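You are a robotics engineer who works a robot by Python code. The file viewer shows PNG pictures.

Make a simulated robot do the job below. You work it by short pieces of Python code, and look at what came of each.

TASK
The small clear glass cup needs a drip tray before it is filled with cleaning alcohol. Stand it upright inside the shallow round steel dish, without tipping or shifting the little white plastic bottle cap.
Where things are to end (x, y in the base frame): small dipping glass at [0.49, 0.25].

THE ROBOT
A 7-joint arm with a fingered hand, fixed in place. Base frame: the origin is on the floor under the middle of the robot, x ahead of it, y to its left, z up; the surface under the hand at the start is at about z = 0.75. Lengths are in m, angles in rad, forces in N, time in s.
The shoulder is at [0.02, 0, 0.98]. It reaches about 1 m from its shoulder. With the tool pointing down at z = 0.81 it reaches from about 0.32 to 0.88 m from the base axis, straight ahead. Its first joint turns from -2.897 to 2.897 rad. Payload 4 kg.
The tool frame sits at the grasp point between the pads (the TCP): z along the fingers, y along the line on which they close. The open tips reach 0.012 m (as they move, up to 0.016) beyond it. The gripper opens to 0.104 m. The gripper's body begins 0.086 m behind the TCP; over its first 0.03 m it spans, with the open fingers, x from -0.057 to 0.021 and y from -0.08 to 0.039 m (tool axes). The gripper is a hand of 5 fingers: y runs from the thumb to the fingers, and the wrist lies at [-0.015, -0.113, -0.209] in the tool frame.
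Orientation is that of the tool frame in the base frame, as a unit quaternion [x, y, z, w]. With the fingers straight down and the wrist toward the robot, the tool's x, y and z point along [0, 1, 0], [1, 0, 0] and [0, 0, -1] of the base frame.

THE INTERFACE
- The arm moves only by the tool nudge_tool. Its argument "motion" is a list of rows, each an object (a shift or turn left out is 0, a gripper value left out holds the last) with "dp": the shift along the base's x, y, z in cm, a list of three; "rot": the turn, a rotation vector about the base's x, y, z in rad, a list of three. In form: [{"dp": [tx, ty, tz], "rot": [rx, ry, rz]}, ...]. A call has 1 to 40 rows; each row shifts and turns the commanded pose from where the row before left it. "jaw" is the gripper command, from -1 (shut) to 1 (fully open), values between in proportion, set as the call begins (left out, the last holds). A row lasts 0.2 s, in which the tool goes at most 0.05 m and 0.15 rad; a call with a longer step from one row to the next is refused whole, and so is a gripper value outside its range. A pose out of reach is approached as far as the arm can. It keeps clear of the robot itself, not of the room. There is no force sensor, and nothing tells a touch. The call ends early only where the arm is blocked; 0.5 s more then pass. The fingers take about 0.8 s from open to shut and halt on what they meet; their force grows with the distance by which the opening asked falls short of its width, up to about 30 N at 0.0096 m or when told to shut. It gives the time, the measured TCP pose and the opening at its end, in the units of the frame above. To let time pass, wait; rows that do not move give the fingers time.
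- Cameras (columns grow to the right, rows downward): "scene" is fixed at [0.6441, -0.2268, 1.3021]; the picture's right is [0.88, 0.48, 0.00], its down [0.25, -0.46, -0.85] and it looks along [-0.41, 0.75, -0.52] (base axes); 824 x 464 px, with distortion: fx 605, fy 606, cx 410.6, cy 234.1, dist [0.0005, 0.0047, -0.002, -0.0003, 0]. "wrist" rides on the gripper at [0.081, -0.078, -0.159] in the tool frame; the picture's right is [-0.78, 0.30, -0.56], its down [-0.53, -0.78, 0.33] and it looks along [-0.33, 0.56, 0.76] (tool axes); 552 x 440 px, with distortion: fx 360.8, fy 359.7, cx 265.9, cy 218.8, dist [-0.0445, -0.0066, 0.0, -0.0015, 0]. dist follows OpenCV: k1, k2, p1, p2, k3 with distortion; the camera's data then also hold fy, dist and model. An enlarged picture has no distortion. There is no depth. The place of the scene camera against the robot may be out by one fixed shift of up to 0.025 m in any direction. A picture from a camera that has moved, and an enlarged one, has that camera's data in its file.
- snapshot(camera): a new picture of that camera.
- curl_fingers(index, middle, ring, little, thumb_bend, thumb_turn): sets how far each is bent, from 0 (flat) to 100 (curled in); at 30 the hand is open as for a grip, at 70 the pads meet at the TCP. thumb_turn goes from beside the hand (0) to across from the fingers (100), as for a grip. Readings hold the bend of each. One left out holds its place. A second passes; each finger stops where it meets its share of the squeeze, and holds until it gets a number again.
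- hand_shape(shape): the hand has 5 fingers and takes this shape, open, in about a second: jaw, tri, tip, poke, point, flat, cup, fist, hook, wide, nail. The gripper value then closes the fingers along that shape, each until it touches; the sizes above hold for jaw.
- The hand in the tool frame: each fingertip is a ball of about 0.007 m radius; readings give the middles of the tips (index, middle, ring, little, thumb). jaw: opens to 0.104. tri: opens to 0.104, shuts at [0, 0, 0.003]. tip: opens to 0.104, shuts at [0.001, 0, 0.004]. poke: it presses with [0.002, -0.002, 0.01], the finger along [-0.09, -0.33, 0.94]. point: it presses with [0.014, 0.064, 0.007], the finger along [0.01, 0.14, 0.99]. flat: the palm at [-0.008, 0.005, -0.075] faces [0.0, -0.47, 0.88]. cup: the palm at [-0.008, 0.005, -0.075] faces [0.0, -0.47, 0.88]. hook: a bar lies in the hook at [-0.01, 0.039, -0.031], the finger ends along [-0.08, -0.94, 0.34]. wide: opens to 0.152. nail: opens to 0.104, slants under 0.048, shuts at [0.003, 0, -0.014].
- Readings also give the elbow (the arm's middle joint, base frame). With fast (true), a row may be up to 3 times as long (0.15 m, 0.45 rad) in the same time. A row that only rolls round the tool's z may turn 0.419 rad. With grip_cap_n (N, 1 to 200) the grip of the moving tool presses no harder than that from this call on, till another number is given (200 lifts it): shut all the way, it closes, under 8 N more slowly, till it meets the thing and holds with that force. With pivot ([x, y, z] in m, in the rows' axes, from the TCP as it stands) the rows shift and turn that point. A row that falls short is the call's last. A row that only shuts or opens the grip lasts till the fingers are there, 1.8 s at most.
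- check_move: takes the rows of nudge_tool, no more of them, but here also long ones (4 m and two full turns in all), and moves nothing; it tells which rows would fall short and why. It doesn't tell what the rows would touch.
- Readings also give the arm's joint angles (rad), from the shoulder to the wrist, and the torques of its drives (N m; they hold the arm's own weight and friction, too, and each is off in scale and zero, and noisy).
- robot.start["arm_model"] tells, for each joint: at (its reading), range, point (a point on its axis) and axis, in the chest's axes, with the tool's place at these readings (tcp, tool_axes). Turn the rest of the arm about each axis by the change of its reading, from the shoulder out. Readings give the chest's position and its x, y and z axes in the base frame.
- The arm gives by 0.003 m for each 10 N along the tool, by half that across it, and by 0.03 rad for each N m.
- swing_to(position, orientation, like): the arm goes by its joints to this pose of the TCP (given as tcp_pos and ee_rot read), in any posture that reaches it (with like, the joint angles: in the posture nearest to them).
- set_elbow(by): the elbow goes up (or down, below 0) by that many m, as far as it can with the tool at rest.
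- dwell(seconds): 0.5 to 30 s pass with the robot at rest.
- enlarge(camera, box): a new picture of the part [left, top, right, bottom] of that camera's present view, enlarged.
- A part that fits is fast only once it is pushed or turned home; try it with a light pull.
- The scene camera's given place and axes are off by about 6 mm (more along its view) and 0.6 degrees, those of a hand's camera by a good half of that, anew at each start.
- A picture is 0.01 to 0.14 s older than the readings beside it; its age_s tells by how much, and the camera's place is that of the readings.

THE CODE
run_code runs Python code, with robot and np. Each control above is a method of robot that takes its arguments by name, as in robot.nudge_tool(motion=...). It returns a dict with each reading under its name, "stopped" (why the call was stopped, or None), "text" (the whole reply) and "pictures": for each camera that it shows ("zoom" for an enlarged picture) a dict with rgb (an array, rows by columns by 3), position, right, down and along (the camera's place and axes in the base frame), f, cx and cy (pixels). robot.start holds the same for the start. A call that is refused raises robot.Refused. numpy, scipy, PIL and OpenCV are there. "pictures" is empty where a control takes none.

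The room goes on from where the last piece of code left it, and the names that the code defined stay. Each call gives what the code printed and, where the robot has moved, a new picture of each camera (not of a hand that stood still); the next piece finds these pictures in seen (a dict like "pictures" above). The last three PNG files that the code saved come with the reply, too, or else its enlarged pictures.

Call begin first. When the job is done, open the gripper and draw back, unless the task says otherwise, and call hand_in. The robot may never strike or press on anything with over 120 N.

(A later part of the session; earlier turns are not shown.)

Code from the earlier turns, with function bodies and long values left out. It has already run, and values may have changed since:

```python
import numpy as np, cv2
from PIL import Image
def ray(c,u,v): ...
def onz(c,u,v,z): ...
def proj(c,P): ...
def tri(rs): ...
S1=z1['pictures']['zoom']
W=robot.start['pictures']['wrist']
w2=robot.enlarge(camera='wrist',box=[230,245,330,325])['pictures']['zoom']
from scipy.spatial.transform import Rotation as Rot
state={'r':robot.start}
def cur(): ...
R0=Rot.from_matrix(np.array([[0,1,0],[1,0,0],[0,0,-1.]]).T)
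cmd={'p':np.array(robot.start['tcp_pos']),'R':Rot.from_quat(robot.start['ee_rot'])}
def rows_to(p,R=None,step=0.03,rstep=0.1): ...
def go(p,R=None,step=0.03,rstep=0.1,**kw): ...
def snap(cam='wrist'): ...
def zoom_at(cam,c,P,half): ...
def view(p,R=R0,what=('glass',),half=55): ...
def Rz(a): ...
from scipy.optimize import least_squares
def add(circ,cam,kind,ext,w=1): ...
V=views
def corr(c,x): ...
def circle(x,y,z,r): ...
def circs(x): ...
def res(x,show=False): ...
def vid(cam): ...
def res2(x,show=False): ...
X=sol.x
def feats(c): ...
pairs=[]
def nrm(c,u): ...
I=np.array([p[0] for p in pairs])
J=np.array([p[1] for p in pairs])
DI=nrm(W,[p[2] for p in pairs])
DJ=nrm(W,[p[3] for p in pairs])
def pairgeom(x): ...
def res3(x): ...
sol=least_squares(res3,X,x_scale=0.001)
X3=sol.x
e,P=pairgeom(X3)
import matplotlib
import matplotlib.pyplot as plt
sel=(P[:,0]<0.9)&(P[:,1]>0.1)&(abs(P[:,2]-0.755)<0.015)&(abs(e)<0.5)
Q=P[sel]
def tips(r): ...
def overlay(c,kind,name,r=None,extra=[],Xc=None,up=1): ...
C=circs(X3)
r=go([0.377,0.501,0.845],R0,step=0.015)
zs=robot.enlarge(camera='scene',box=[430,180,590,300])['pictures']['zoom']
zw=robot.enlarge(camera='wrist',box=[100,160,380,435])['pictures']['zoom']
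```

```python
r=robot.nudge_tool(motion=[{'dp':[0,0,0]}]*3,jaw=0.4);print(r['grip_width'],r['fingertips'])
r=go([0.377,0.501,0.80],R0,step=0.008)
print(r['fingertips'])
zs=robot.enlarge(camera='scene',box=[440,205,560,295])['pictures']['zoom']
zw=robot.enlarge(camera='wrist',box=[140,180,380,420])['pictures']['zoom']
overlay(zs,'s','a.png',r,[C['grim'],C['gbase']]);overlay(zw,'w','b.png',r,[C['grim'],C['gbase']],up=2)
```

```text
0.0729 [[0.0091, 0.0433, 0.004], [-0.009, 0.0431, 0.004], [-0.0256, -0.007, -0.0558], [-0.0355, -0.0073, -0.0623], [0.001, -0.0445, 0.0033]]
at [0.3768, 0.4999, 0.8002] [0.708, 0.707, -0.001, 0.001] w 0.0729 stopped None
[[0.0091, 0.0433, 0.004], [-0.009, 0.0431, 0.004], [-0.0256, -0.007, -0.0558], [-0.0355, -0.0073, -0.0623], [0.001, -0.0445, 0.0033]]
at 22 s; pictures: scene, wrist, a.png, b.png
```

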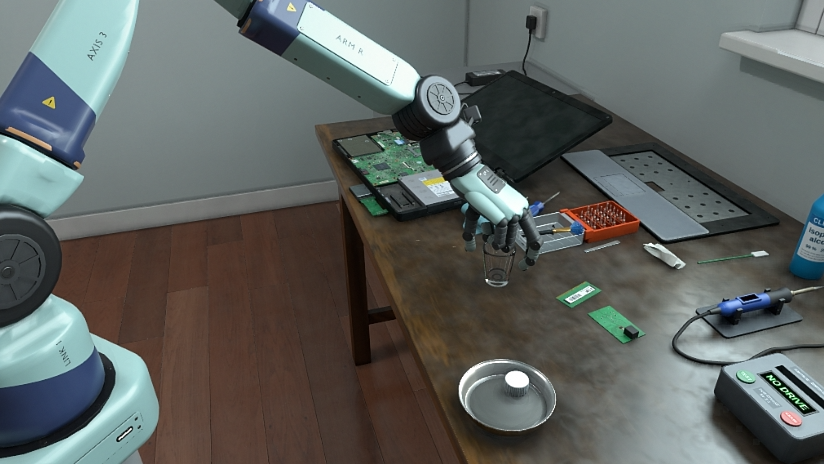

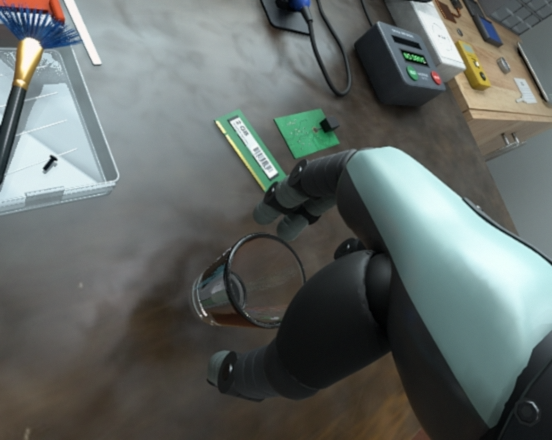

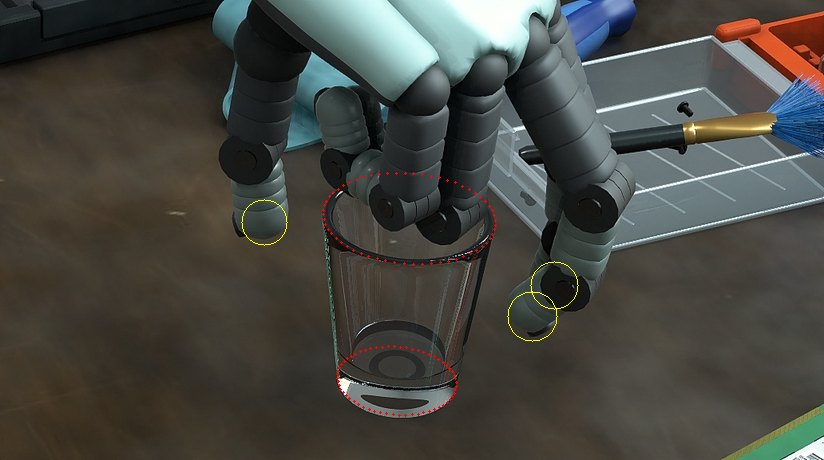

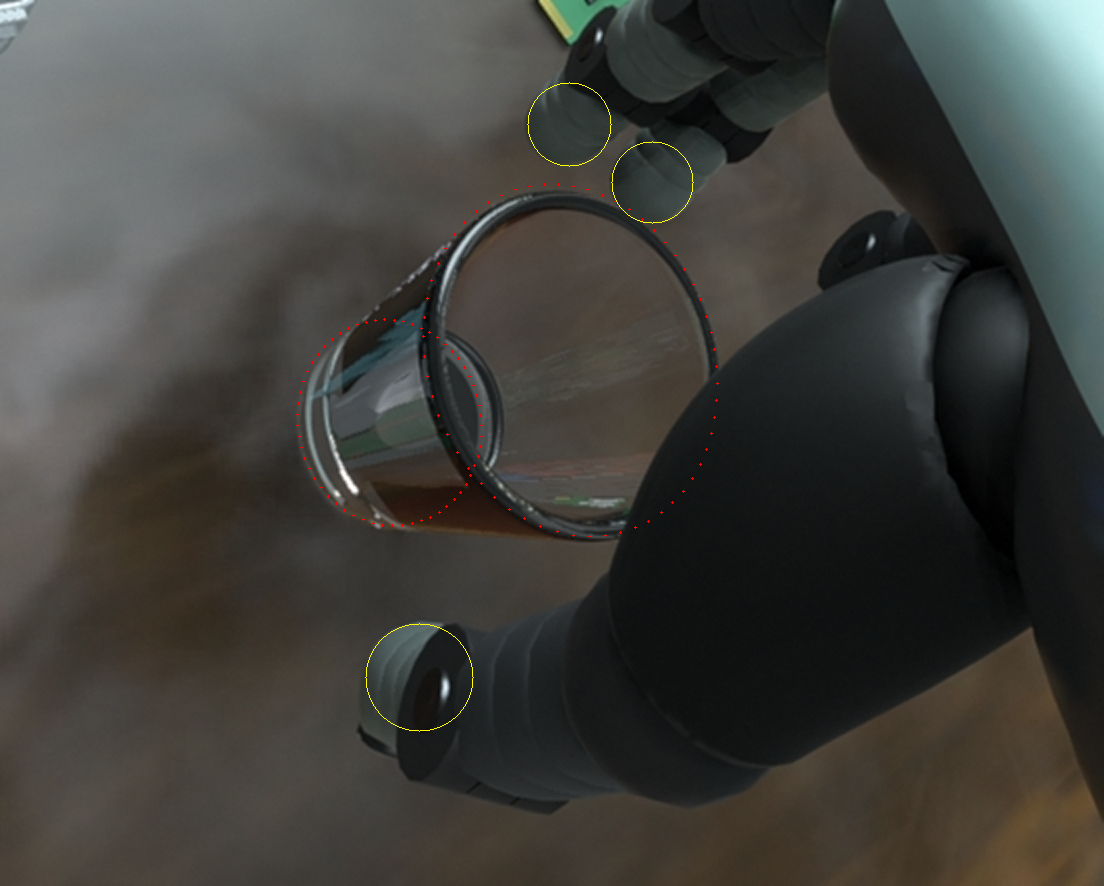

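```python
r=robot.nudge_tool(motion=[{'dp':[0,0,0]}]*4,jaw=0.08,grip_cap_n=7);print(r['grip_width'],r['fingertips'])
r=robot.nudge_tool(motion=[{'dp':[0,0,0]}],jaw=-1,grip_cap_n=7);print(r['text'])
r=robot.dwell(seconds=0.5);print(r['grip_width'],r['fingertips'],r['tcp_pos'])
zs=robot.enlarge(camera='scene',box=[440,205,560,295])['pictures']['zoom']
zw=robot.enlarge(camera='wrist',box=[140,180,380,420])['pictures']['zoom']
overlay(zs,'s','a.png',r,[C['grim'],C['gbase']]);overlay(zw,'w','b.png',r,[C['grim'],C['gbase']],up=2)
zw_grasp=zw;zs_grasp=zs;r_grasp=r
```

```text
0.0563 [[0.0097, 0.0357, 0.0041], [-0.0079, 0.035, 0.0042], [-0.0256, -0.007, -0.0558], [-0.0362, -0.0082, -0.0611], [-0.0006, -0.0362, 0.0032]]
clock: 25.0
tcp_pos: [0.3769, 0.4998, 0.8]
ee_rot: [0.708, 0.707, -0.001, 0.001]
grip_width: 0.0395
shape: tri
bend: [56.0, 55.0, 99.0, 100.0, 54.0, 100.0]
fingertips: [[0.0086, 0.0259, 0.0034], [-0.0094, 0.0265, 0.0038], [-0.0245, -0.0071, -0.0626], [-0.0364, -0.007, -0.0675], [-0.0002, -0.0289, 0.0031]]
joint angles: [-1.559, 0.859, -0.674, 1.546, -0.171, 0.576, 1.283]
joint torques: [-0.23, -22.02, -5.68, -6.37, -0.3, -0.35, -0.06]
elbow: [0.0256, 0.289, 1.2285]
joints allow a turn about the tool's z of: [2.094, -4.189]
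chest position: [0.0005, 0.0005, 0.9803]
chest axes: [[1.0, 0.0, 0.0], [0.0, 1.0, 0.0], [0.0, 0.0, 1.0]]
0.0395 [[0.0086, 0.0259, 0.0034], [-0.009, 0.0272, 0.0038], [-0.0252, -0.005, -0.0642], [-0.0367, -0.0055, -0.0691], [-0.0002, -0.0289, 0.0031]] [0.3769, 0.4999, 0.8001]
at 25 s; pictures: scene, wrist, a.png, b.png
```

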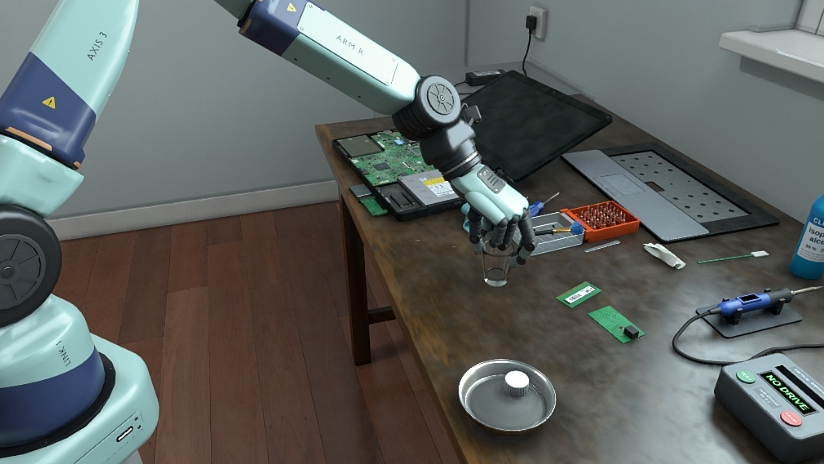

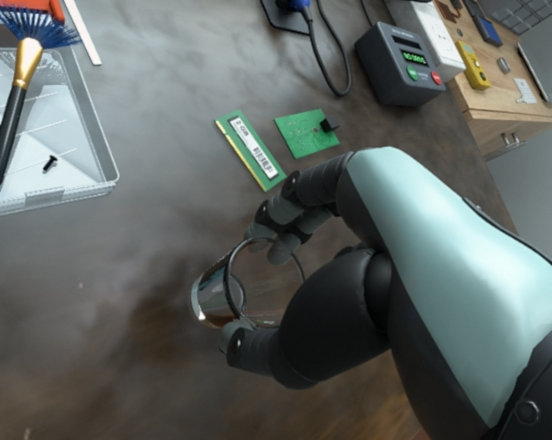

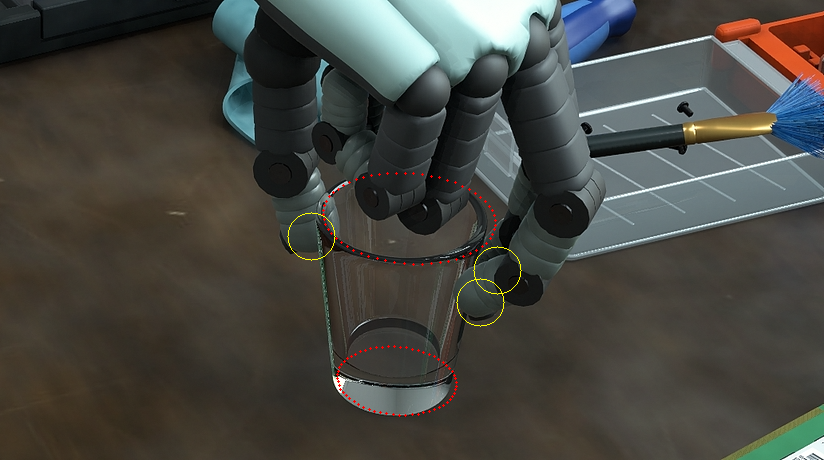

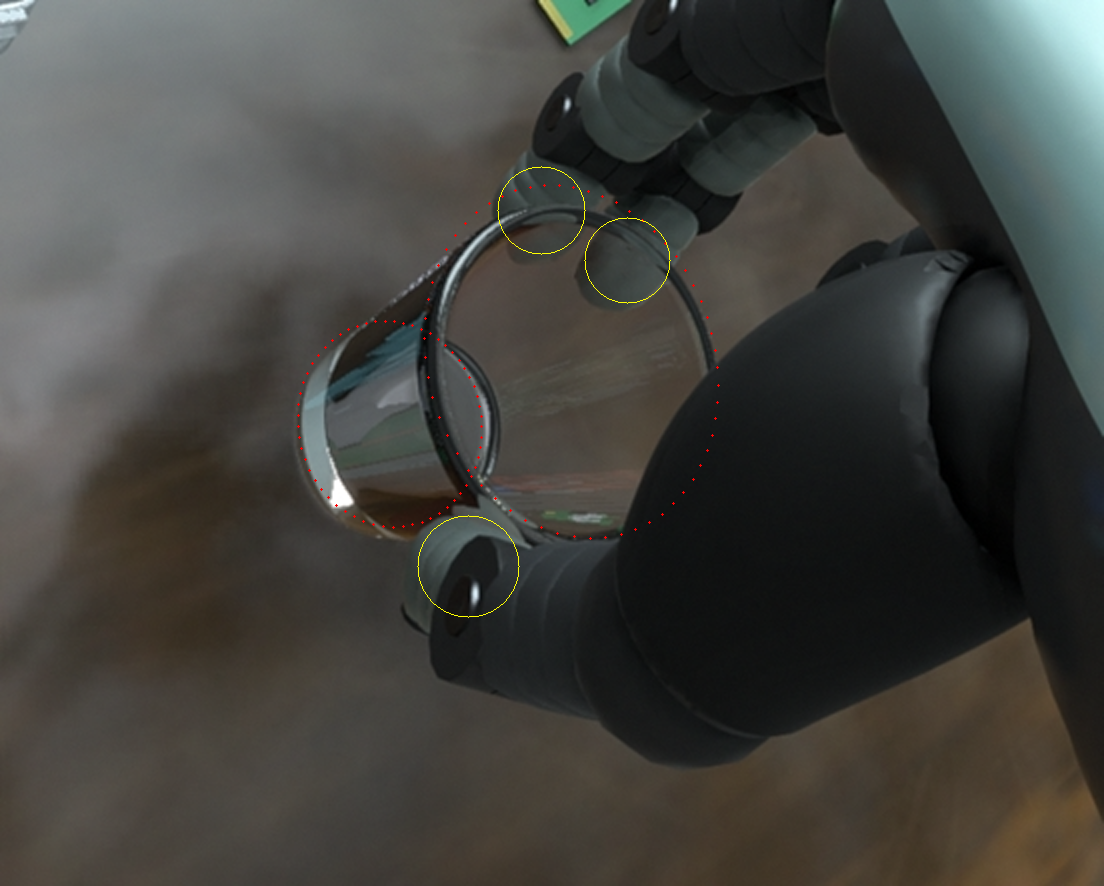

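```python
r=go([0.377,0.501,0.81],R0,step=0.004)
r=go([0.377,0.501,0.86],R0,step=0.01)
print(r['fingertips'])
def held(r,off=(-0.0018,0.0003)):
    p=cmd['p'];g=list(C['grim']);b=list(C['gbase'])
    for k in (g,b):
        k[0]=p[0]+off[0];k[1]=p[1]+off[1];k[2]+=p[2]-0.80
    return [g,b]
zs=robot.enlarge(camera='scene',box=[440,175,560,265])['pictures']['zoom']
zw=robot.enlarge(camera='wrist',box=[140,180,380,420])['pictures']['zoom']
overlay(zs,'s','a.png',r,held(r));overlay(zw,'w','b.png',r,held(r),up=2)
```

```text
at [0.3777, 0.4997, 0.8099] [0.708, 0.707, -0.001, 0.001] w 0.0396 stopped None
at [0.3769, 0.5017, 0.861] [0.708, 0.707, -0.001, 0.001] w 0.0381 stopped None
[[0.008, 0.0235, 0.0043], [-0.009, 0.0272, 0.0038], [-0.0247, -0.0041, -0.0652], [-0.0364, -0.0054, -0.0696], [0.0007, -0.027, 0.0036]]
at 28 s; pictures: scene, wrist, a.png, b.png
```

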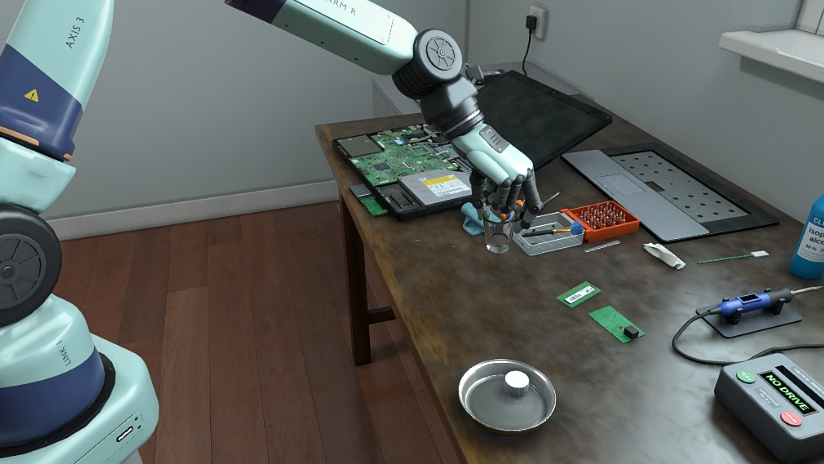

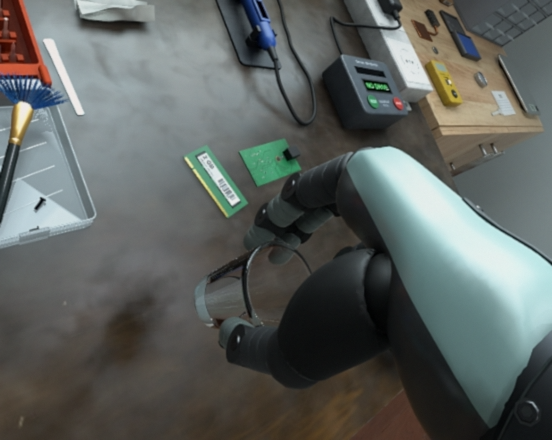

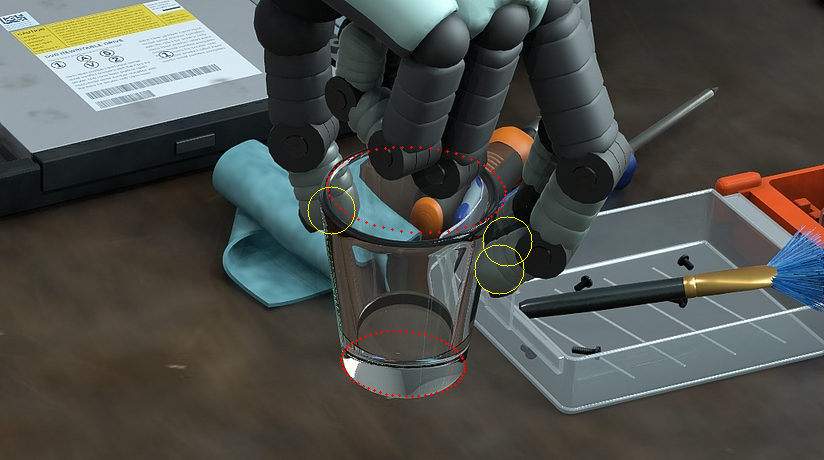

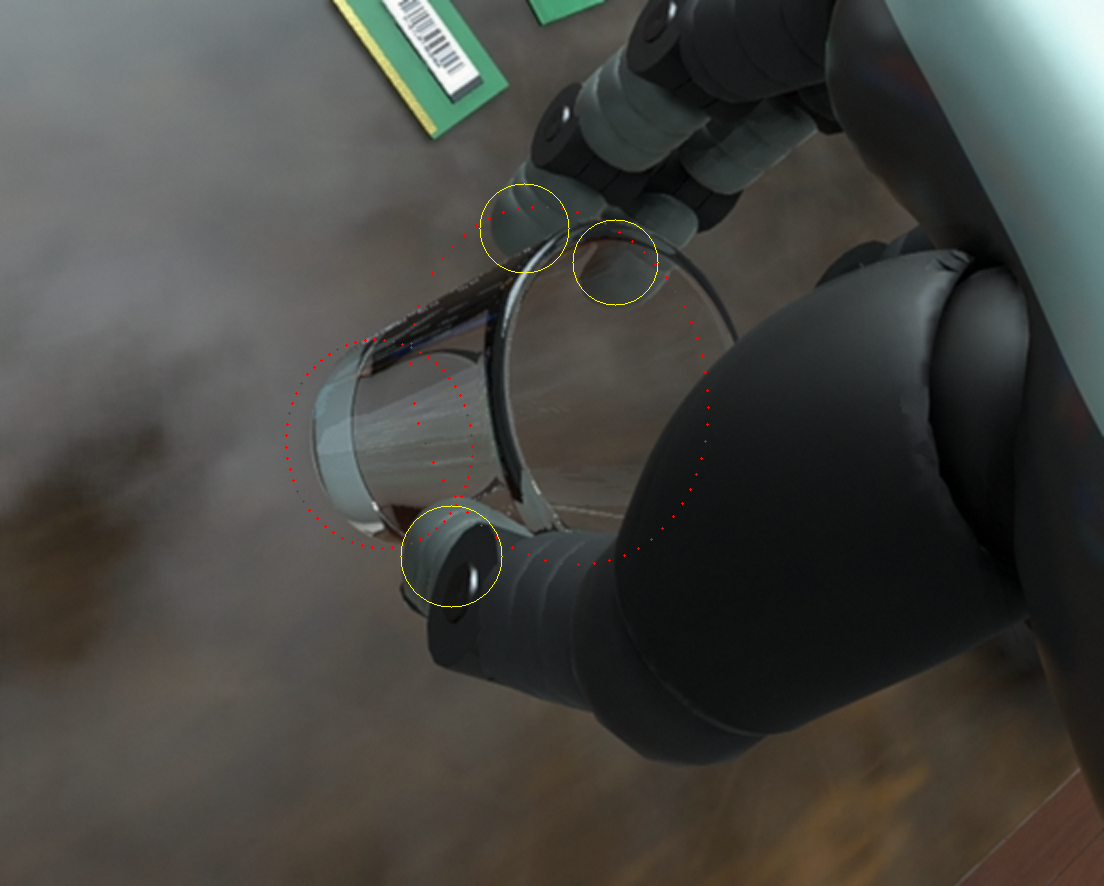

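```python
zw_l1=zw;zs_l1=zs;r_l1=r
r=go([0.377,0.501,0.806],R0,step=0.012)
print(r['fingertips'])
zw=robot.enlarge(camera='wrist',box=[140,180,380,420])['pictures']['zoom'];zw_l2=zw
overlay(zw,'w','a.png',r,held(r),up=2)
r=robot.dwell(seconds=3);print(r['grip_width'],r['fingertips'])
zs=robot.enlarge(camera='scene',box=[440,205,560,295])['pictures']['zoom']
zw=robot.enlarge(camera='wrist',box=[140,180,380,420])['pictures']['zoom']
overlay(zw,'w','b.png',r,held(r),up=2);overlay(zs,'s','c.png',r,held(r))
```

```text
at [0.3763, 0.5, 0.8059] [0.708, 0.707, -0.001, 0.001] w 0.0376 stopped None
[[0.008, 0.0235, 0.0043], [-0.009, 0.0272, 0.0038], [-0.0247, -0.0041, -0.0652], [-0.0364, -0.0054, -0.0696], [0.0012, -0.0276, 0.0025]]
0.0369 [[0.008, 0.0235, 0.0043], [-0.009, 0.0272, 0.0038], [-0.0247, -0.0041, -0.0652], [-0.0364, -0.0054, -0.0696], [-0.0004, -0.0277, 0.0035]]
at 32 s; pictures: scene, wrist, a.png, b.png, c.png
```

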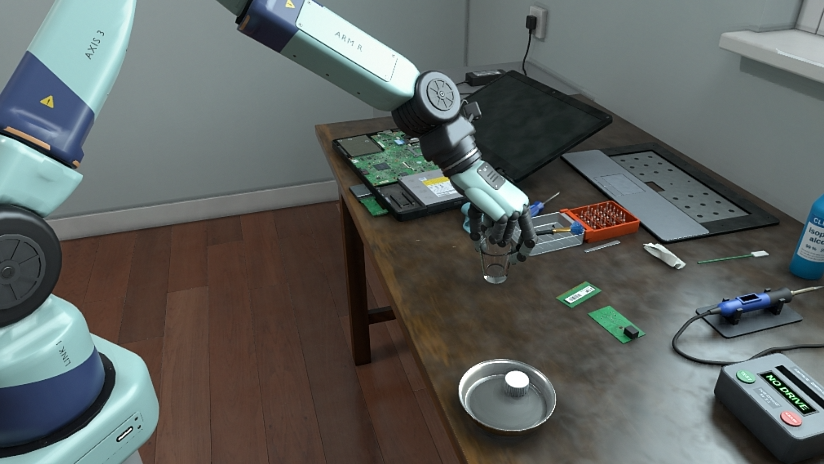

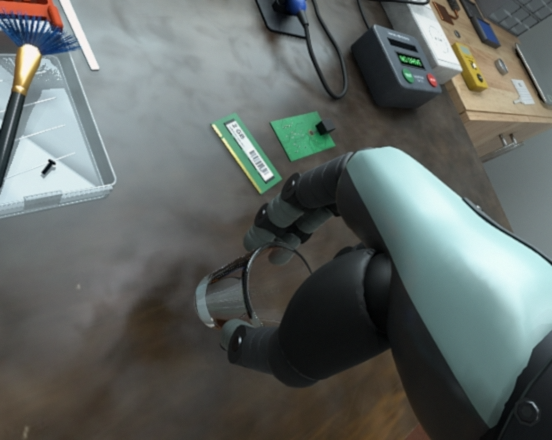

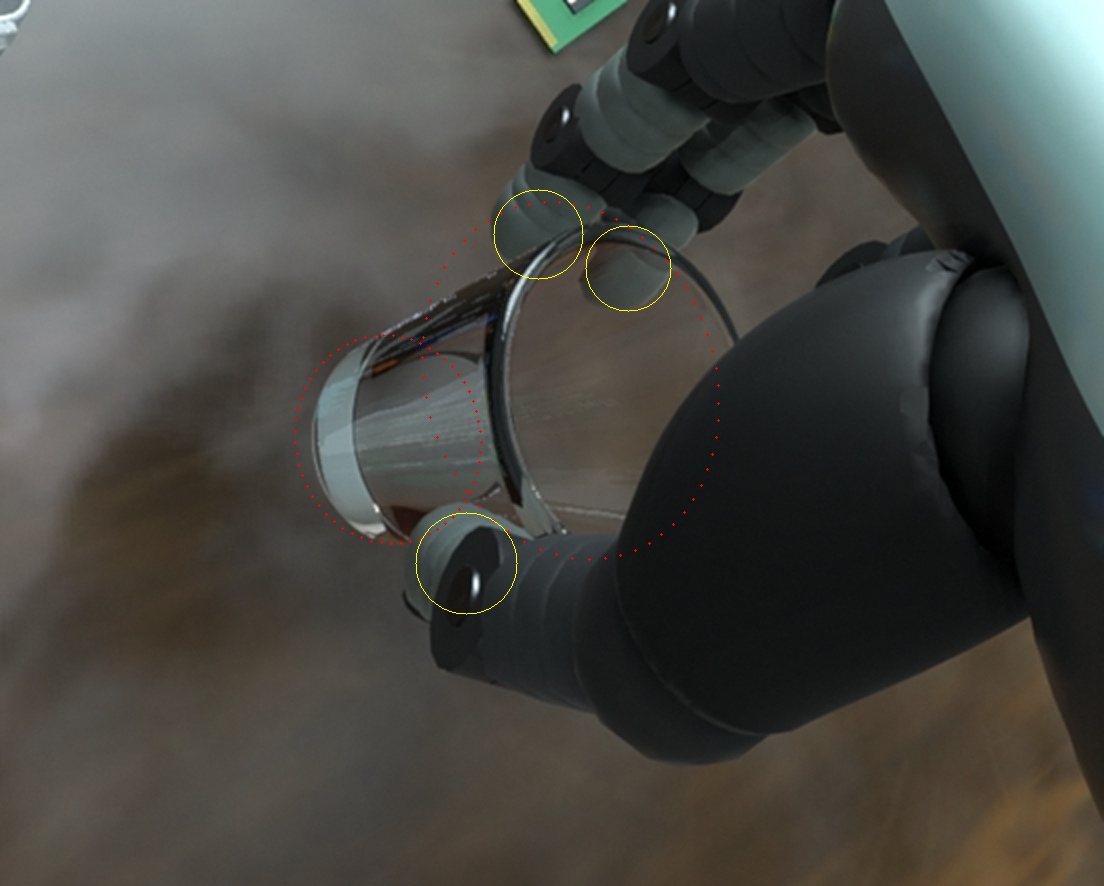

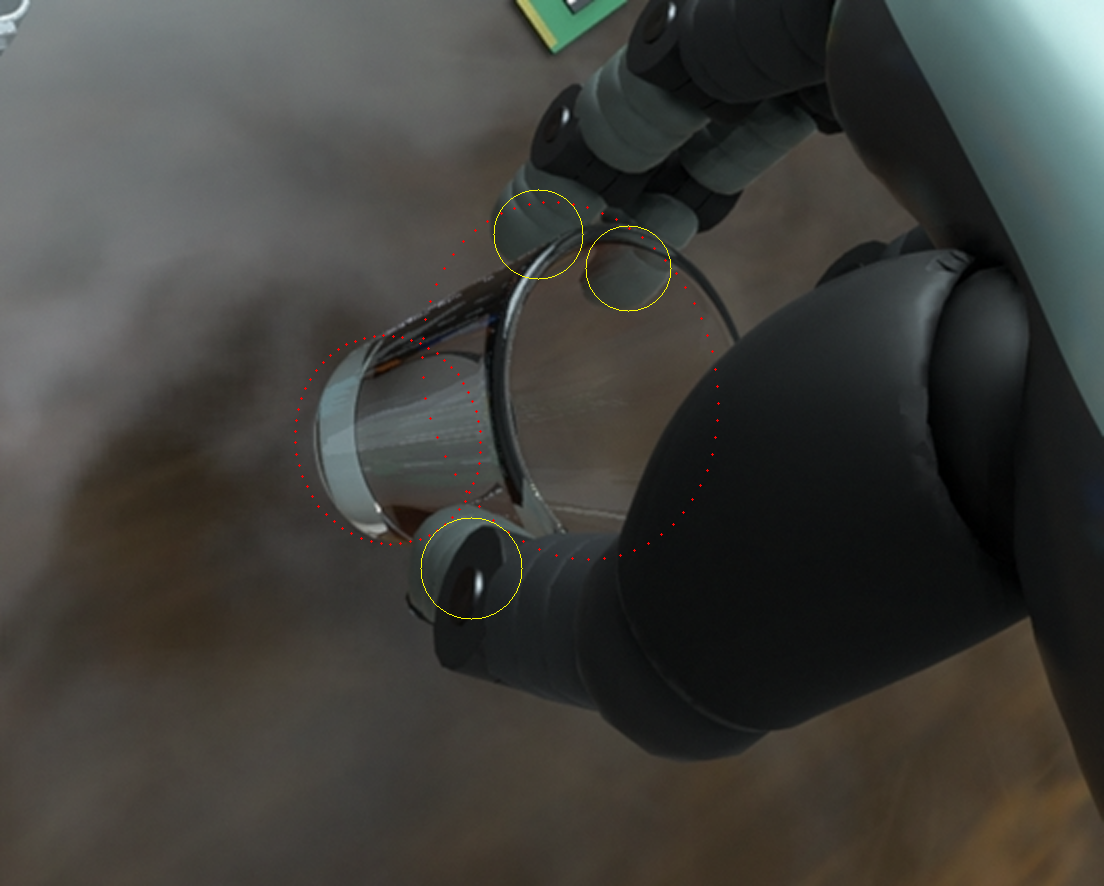

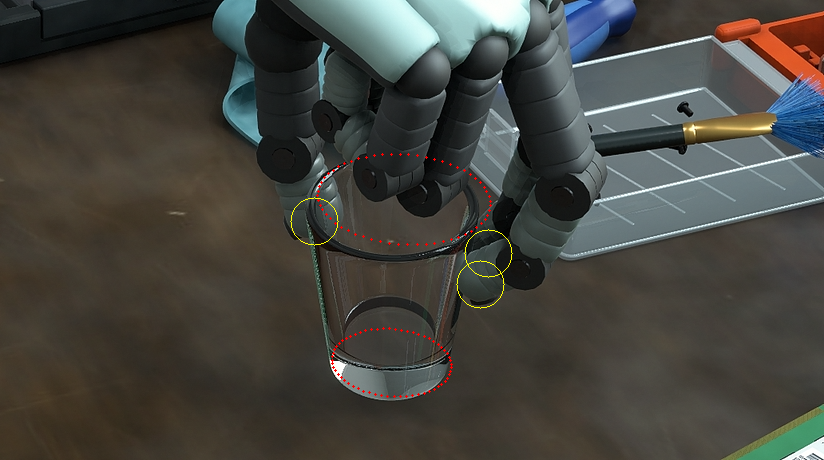

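```python
GH=C['grim'][2]-C['gbase'][2];GR=C['grim'][3];GB=C['gbase'][3]
def gcircs(g):
    Rg=Rot.from_rotvec([g[3],g[4],0])
    return g[:3]+Rg.apply(circle(0,0,GH,GR)),g[:3]+Rg.apply(circle(0,0,0,GB))
def dist_poly(uv,p):
    a=uv;b=np.roll(uv,-1,0);t=np.clip(((p-a)*(b-a)).sum(1)/((b-a)**2).sum(1),0,1)
    d=np.linalg.norm(a+(b-a)*t[:,None]-p,axis=1).min()
    return d*(1 if cv2.pointPolygonTest(uv.astype(np.float32),(float(p[0]),float(p[1])),False)<0 else -1)
def fitglass(items,g0):
    def f(g):
        top,bot=gcircs(g);o=[]
        for cam,kind,up,which,pts in items:
            c=corr(cam,X3[:6] if kind=='w' else X3[6:12])
            uv=(proj(c,top if which=='t' else bot)+.5)*up-.5
            s=np.linalg.norm(g[:3]-c['position'])/c['f']/up*1000
            o+=[dist_poly(uv,np.array(p,float))*s for p in pts]
        return np.array(o)
    s=least_squares(f,g0,x_scale=[.001]*3+[.02]*2);print(np.round(s.fun,2));return s.x
def ovg(c,kind,name,g,up=1,extra=[]):
    cc=corr(c,X3[:6] if kind=='w' else X3[6:12])
    im=cv2.resize(np.asarray(c['rgb']).astype(np.uint8),None,fx=up,fy=up,interpolation=cv2.INTER_CUBIC)
    for k in list(gcircs(np.array(g)))+[circle(*e) for e in extra]:
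        for u,v in ((proj(cc,k)+.5)*up-.5)[::4]: cv2.circle(im,(int(round(u)),int(round(v))),1,(255,0,0),-1)
    Image.fromarray(im).save(name)
g=fitglass([(zw,'w',2,'t',[(485,370),(488,420),(495,310),(520,265),(555,236),(680,250),(715,290),(738,335)]),
 (zw,'w',2,'b',[(314,425),(324,488),(345,520),(330,366)]),
 (zs,'s',1,'t',[(307,208),(395,261),(330,243),(460,243),(325,173),(480,210)]),
 (zs,'s',1,'b',[(330,368),(390,401),(450,372)])],np.array([0.376,0.497,0.759,0.1,0]))
print(g,np.degrees(g[3:]))
ovg(zw,'w','a.png',g,2);ovg(zs,'s','b.png',g,1)
```

```text
[ 0.08 -0.    0.37  0.25  0.03  0.67  0.61  0.62 -0.06  0.05  0.21  0.89
  0.2   0.27  0.28 -0.05  0.56 -0.44  0.83  0.51  0.21]
[ 0.37573204  0.49967079  0.76111612  0.10567413 -0.00683015] [ 6.05468144 -0.39133878]
at 32 s; pictures: a.png, b.png
```

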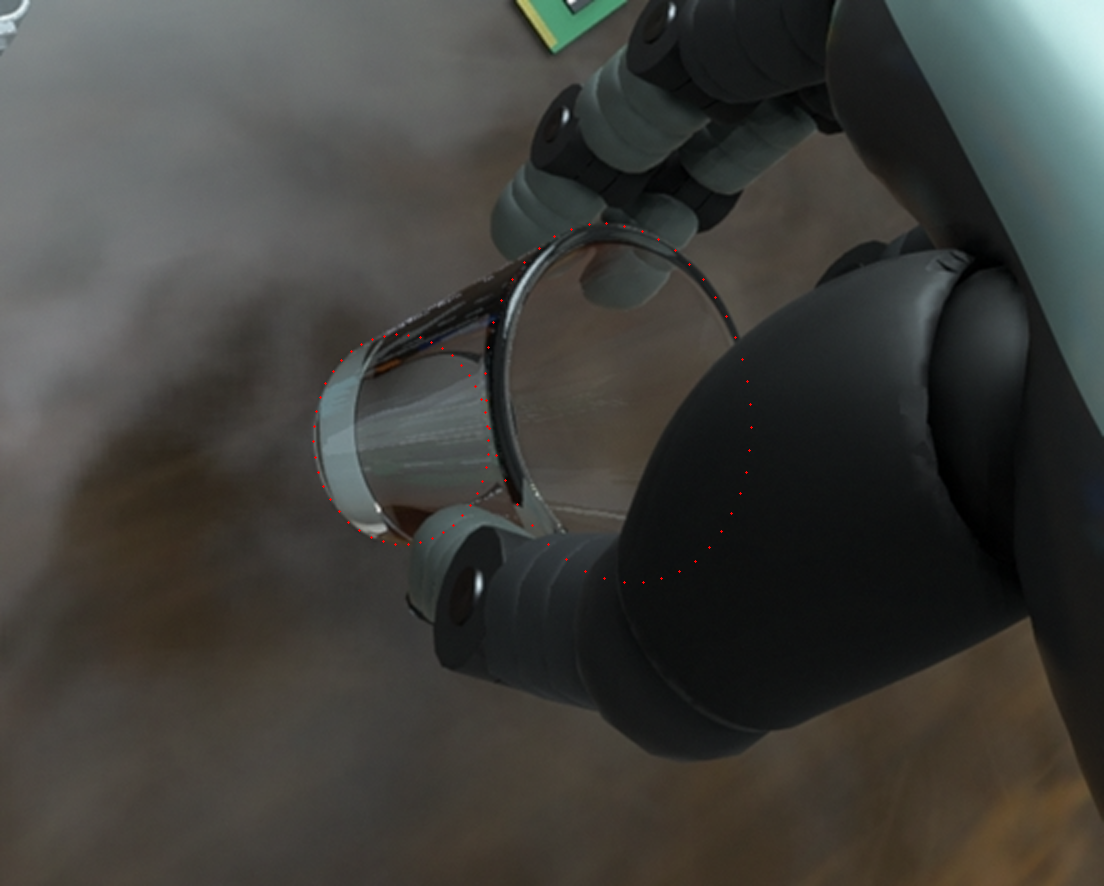

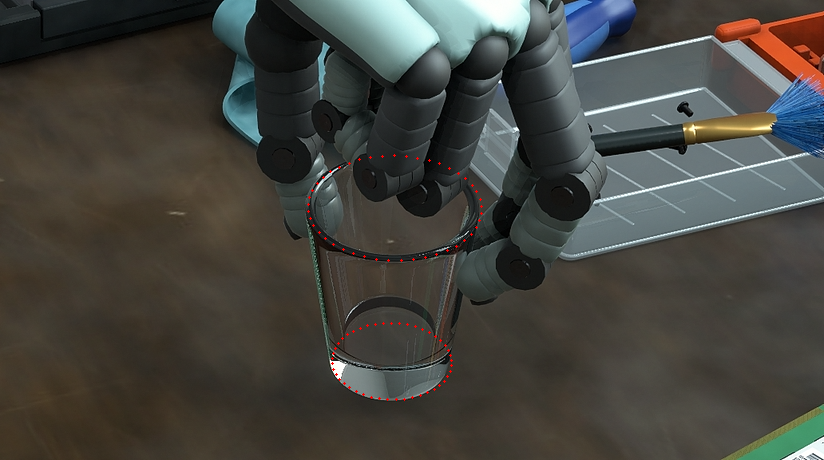

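```python
Rg=Rot.from_rotvec([g[3],g[4],0])
gb_tool=cmd['R'].inv().apply(g[:3]-cmd['p']);print(gb_tool)
R1=Rg.inv()*R0
def tcp_for(base,R=None):
    R=R1 if R is None else R
    return np.array(base)-R.apply(gb_tool)
r=go([0.377,0.501,0.815],R0,step=0.005)
B=np.array([0.377,0.50,0.77])
r=go(tcp_for(B),R1,step=0.005,rstep=0.025)
print(r['fingertips'])
zs=robot.enlarge(camera='scene',box=[440,205,560,295])['pictures']['zoom']
zw=robot.enlarge(camera='wrist',box=[140,180,380,420])['pictures']['zoom']
ovg(zw,'w','a.png',np.r_[B,0,0],2);ovg(zs,'s','b.png',np.r_[B,0,0],1)
```

```text
[-0.00132921 -0.00126796  0.04488388]
at [0.377, 0.4996, 0.815] [0.708, 0.707, -0.001, 0.001] w 0.0369 stopped None
at [0.3787, 0.5055, 0.8144] [0.706, 0.706, -0.04, 0.034] w 0.0369 stopped None
[[0.008, 0.0235, 0.0043], [-0.009, 0.0272, 0.0038], [-0.0247, -0.0041, -0.0652], [-0.0364, -0.0054, -0.0696], [-0.0004, -0.0277, 0.0035]]
at 35 s; pictures: scene, wrist, a.png, b.png
```

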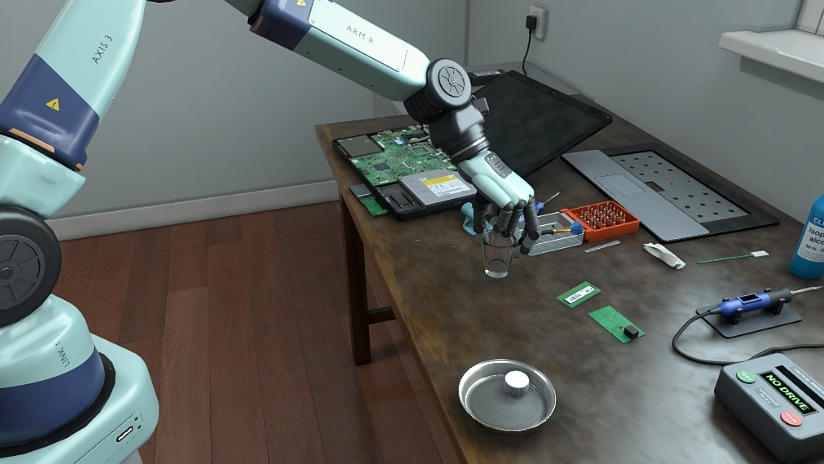

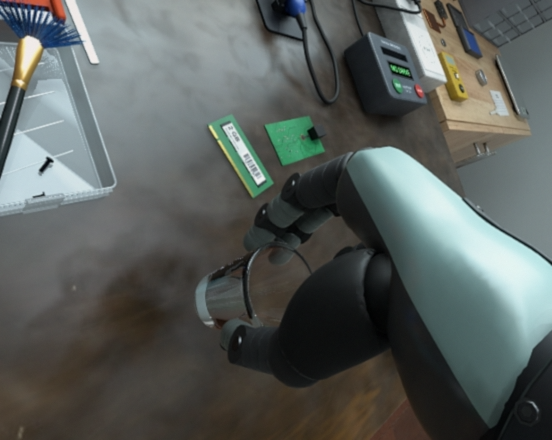

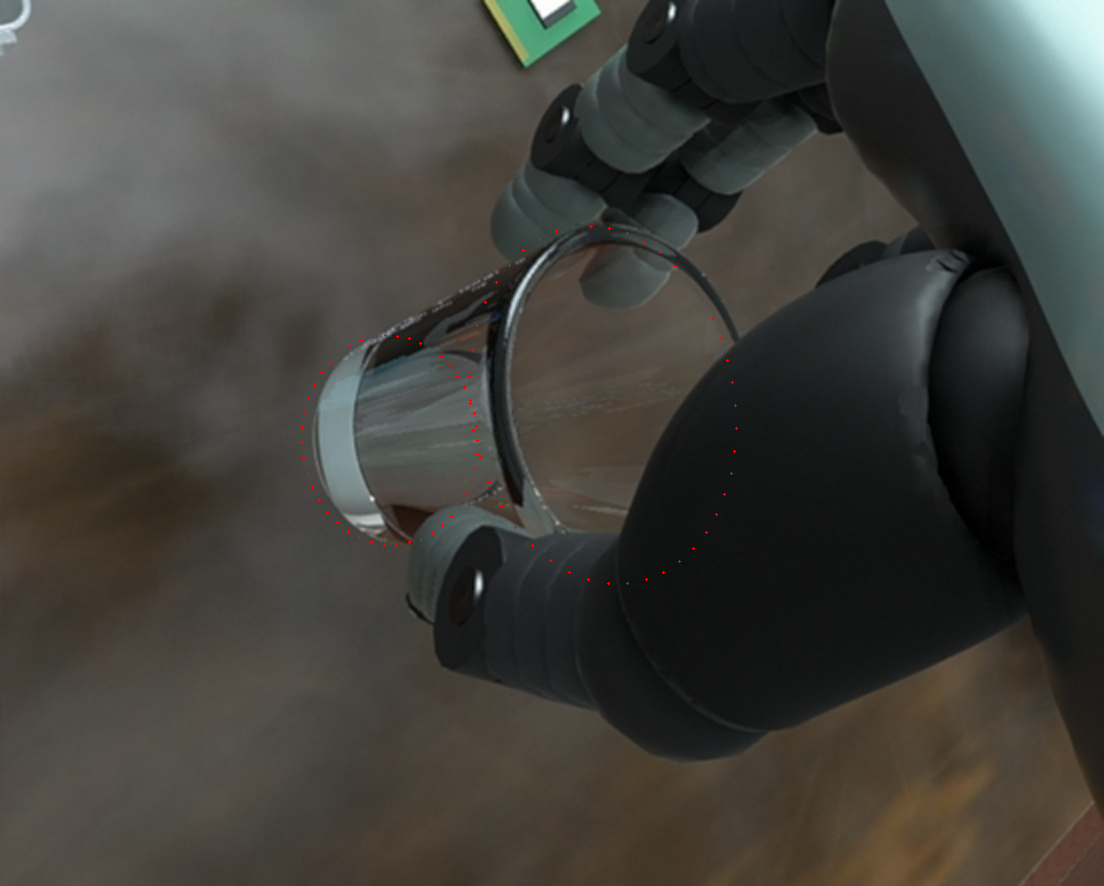

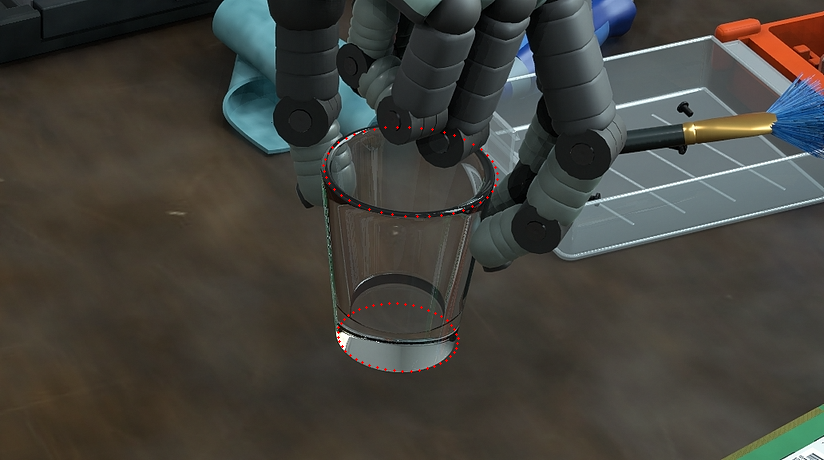

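```python
r=go(tcp_for([0.377,0.50,0.805]),R1,step=0.008)
B=np.array([0.487,0.2465,0.805])
r=go(tcp_for(B),R1,step=0.014)
print(r['fingertips'])
zs=robot.enlarge(camera='scene',box=[420,310,620,450])['pictures']['zoom']
zw=robot.enlarge(camera='wrist',box=[90,180,350,420])['pictures']['zoom']
ex=[C['drim'],C['cap'],C['dfl']]
ovg(zw,'w','a.png',np.r_[B,0,0],2,ex);ovg(zs,'s','b.png',np.r_[B,0,0],1,ex)
```

```text
at [0.3786, 0.5046, 0.8492] [0.706, 0.706, -0.04, 0.034] w 0.0379 stopped None
at [0.4887, 0.2527, 0.8508] [0.706, 0.706, -0.04, 0.034] w 0.0378 stopped None
[[0.0085, 0.0239, 0.0039], [-0.0086, 0.0268, 0.0037], [-0.0247, -0.0041, -0.0652], [-0.0364, -0.0054, -0.0696], [-0.0004, -0.0277, 0.0035]]
at 41 s; pictures: scene, wrist, a.png, b.png
```

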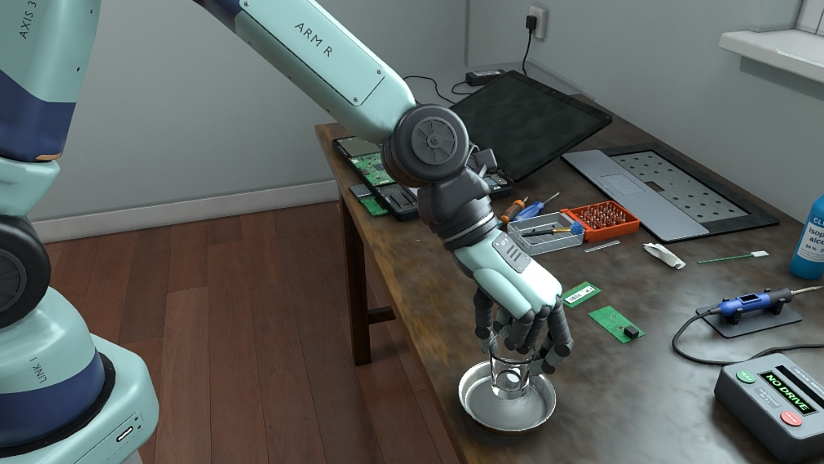

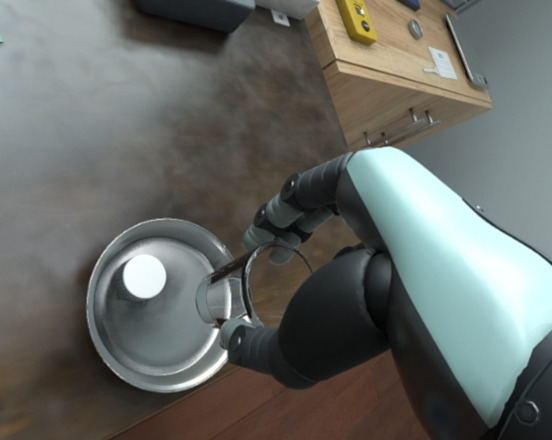

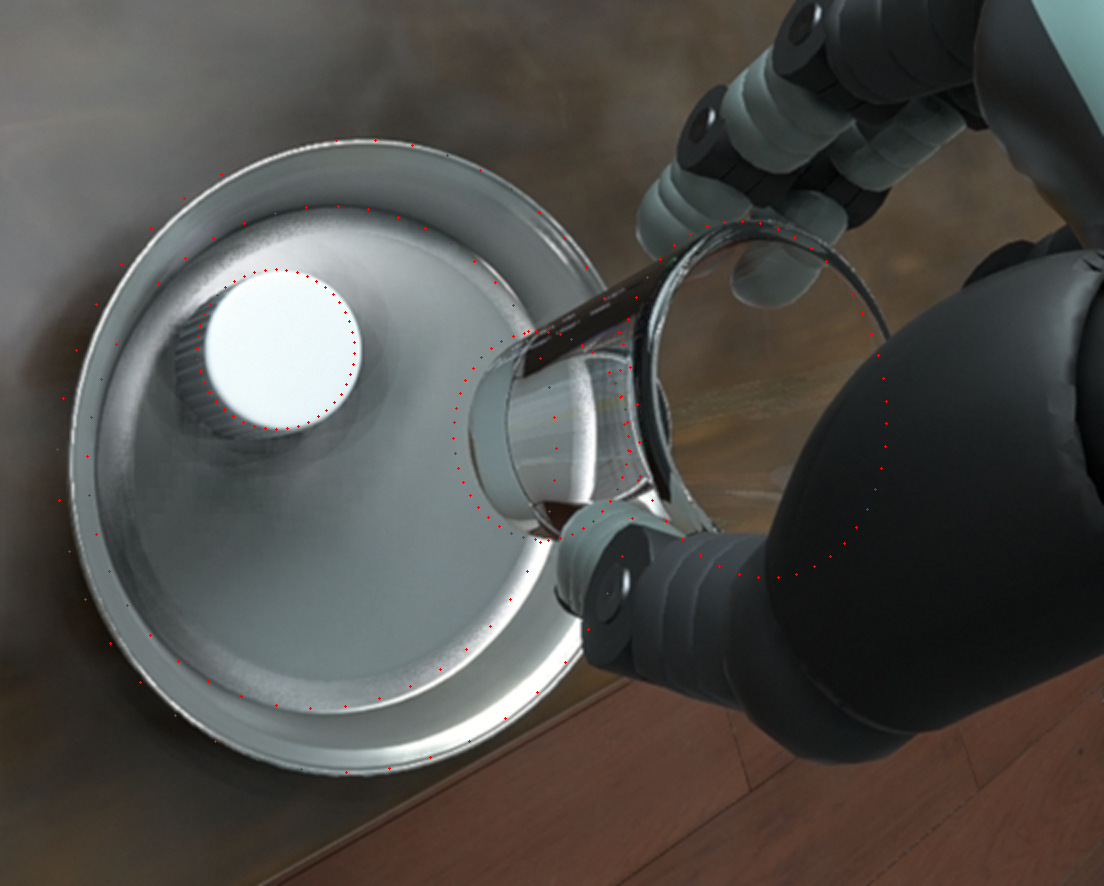

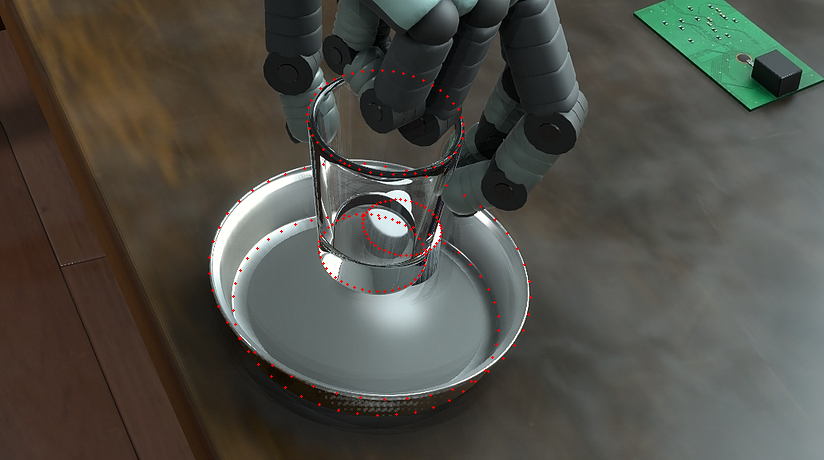

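```python
cx,cy,cz,cr=C['cap']
def ext(cam,kind,circ,up=1,pv=None):
    x=X3[:6]+(0 if pv is None else X3[28:].reshape(-1,6)[pv]) if kind=='w' else X3[6:12]
    uv=(proj(corr(cam,x),circle(*circ))+.5)*up-.5
    return np.round([uv[:,0].min(),uv[:,0].max(),uv[:,1].min(),uv[:,1].max()],1)
for z in (cz,0.766,0.763,0.76,0.757,0.754):
    print(round(z,4),'S1',ext(S1,'s',(cx,cy,z,cr)),'v4',ext(V[4]['dish'],'w',(cx,cy,z,cr),pv=4),'w2',ext(w2,'w',(cx,cy,z,cr),pv=0),'now',ext(zw,'w',(cx,cy,z,cr),2))
B=np.array([0.487,0.2465,0.775])
r=go(tcp_for(B),R1,step=0.005)
print(r['fingertips'],r['joint torques'])
zs=robot.enlarge(camera='scene',box=[440,335,580,445])['pictures']['zoom']
zw=robot.enlarge(camera='wrist',box=[90,180,350,420])['pictures']['zoom']
ovg(zw,'w','a.png',np.r_[B,0,0],2,[C['cap']]);ovg(zs,'s','b.png',np.r_[B,0,0],1,[])
```

```text
0.7794 S1 [390.6 490.3 128.1 199.2] v4 [188.6 277.  135.3 219.5] w2 [178.2 259.4 133.4 231.3] now [196.6 354.  268.9 428.9]
0.766 S1 [387.4 486.1 162.3 233.8] v4 [175.4 261.8 151.2 233.2] w2 [152.2 232.6 143.5 239.8] now [170.8 323.7 282.7 436.5]
0.763 S1 [386.7 485.2 169.9 241.5] v4 [172.6 258.5 154.7 236.2] w2 [146.5 226.7 145.7 241.7] now [165.2 317.2 285.7 438.1]
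0.76 S1 [386.  484.3 177.4 249.1] v4 [169.7 255.2 158.1 239.1] w2 [140.8 220.9 148.  243.6] now [159.8 310.9 288.6 439.7]
0.757 S1 [385.3 483.3 184.9 256.7] v4 [167.  252.  161.4 242. ] w2 [135.2 215.1 150.2 245.4] now [154.5 304.6 291.4 441.2]
0.754 S1 [384.5 482.4 192.4 264.3] v4 [164.2 248.8 164.7 244.8] w2 [129.6 209.3 152.3 247.2] now [149.3 298.5 294.2 442.7]
at [0.4879, 0.2526, 0.8199] [0.706, 0.706, -0.04, 0.034] w 0.0378 stopped None
[[0.0085, 0.0239, 0.0039], [-0.0086, 0.0268, 0.0037], [-0.0247, -0.0041, -0.0652], [-0.0364, -0.0054, -0.0696], [-0.0004, -0.0277, 0.0035]] [0.16, -16.75, -4.68, -6.17, -0.06, -0.57, -0.07]
at 43 s; pictures: scene, wrist, a.png, b.png
```

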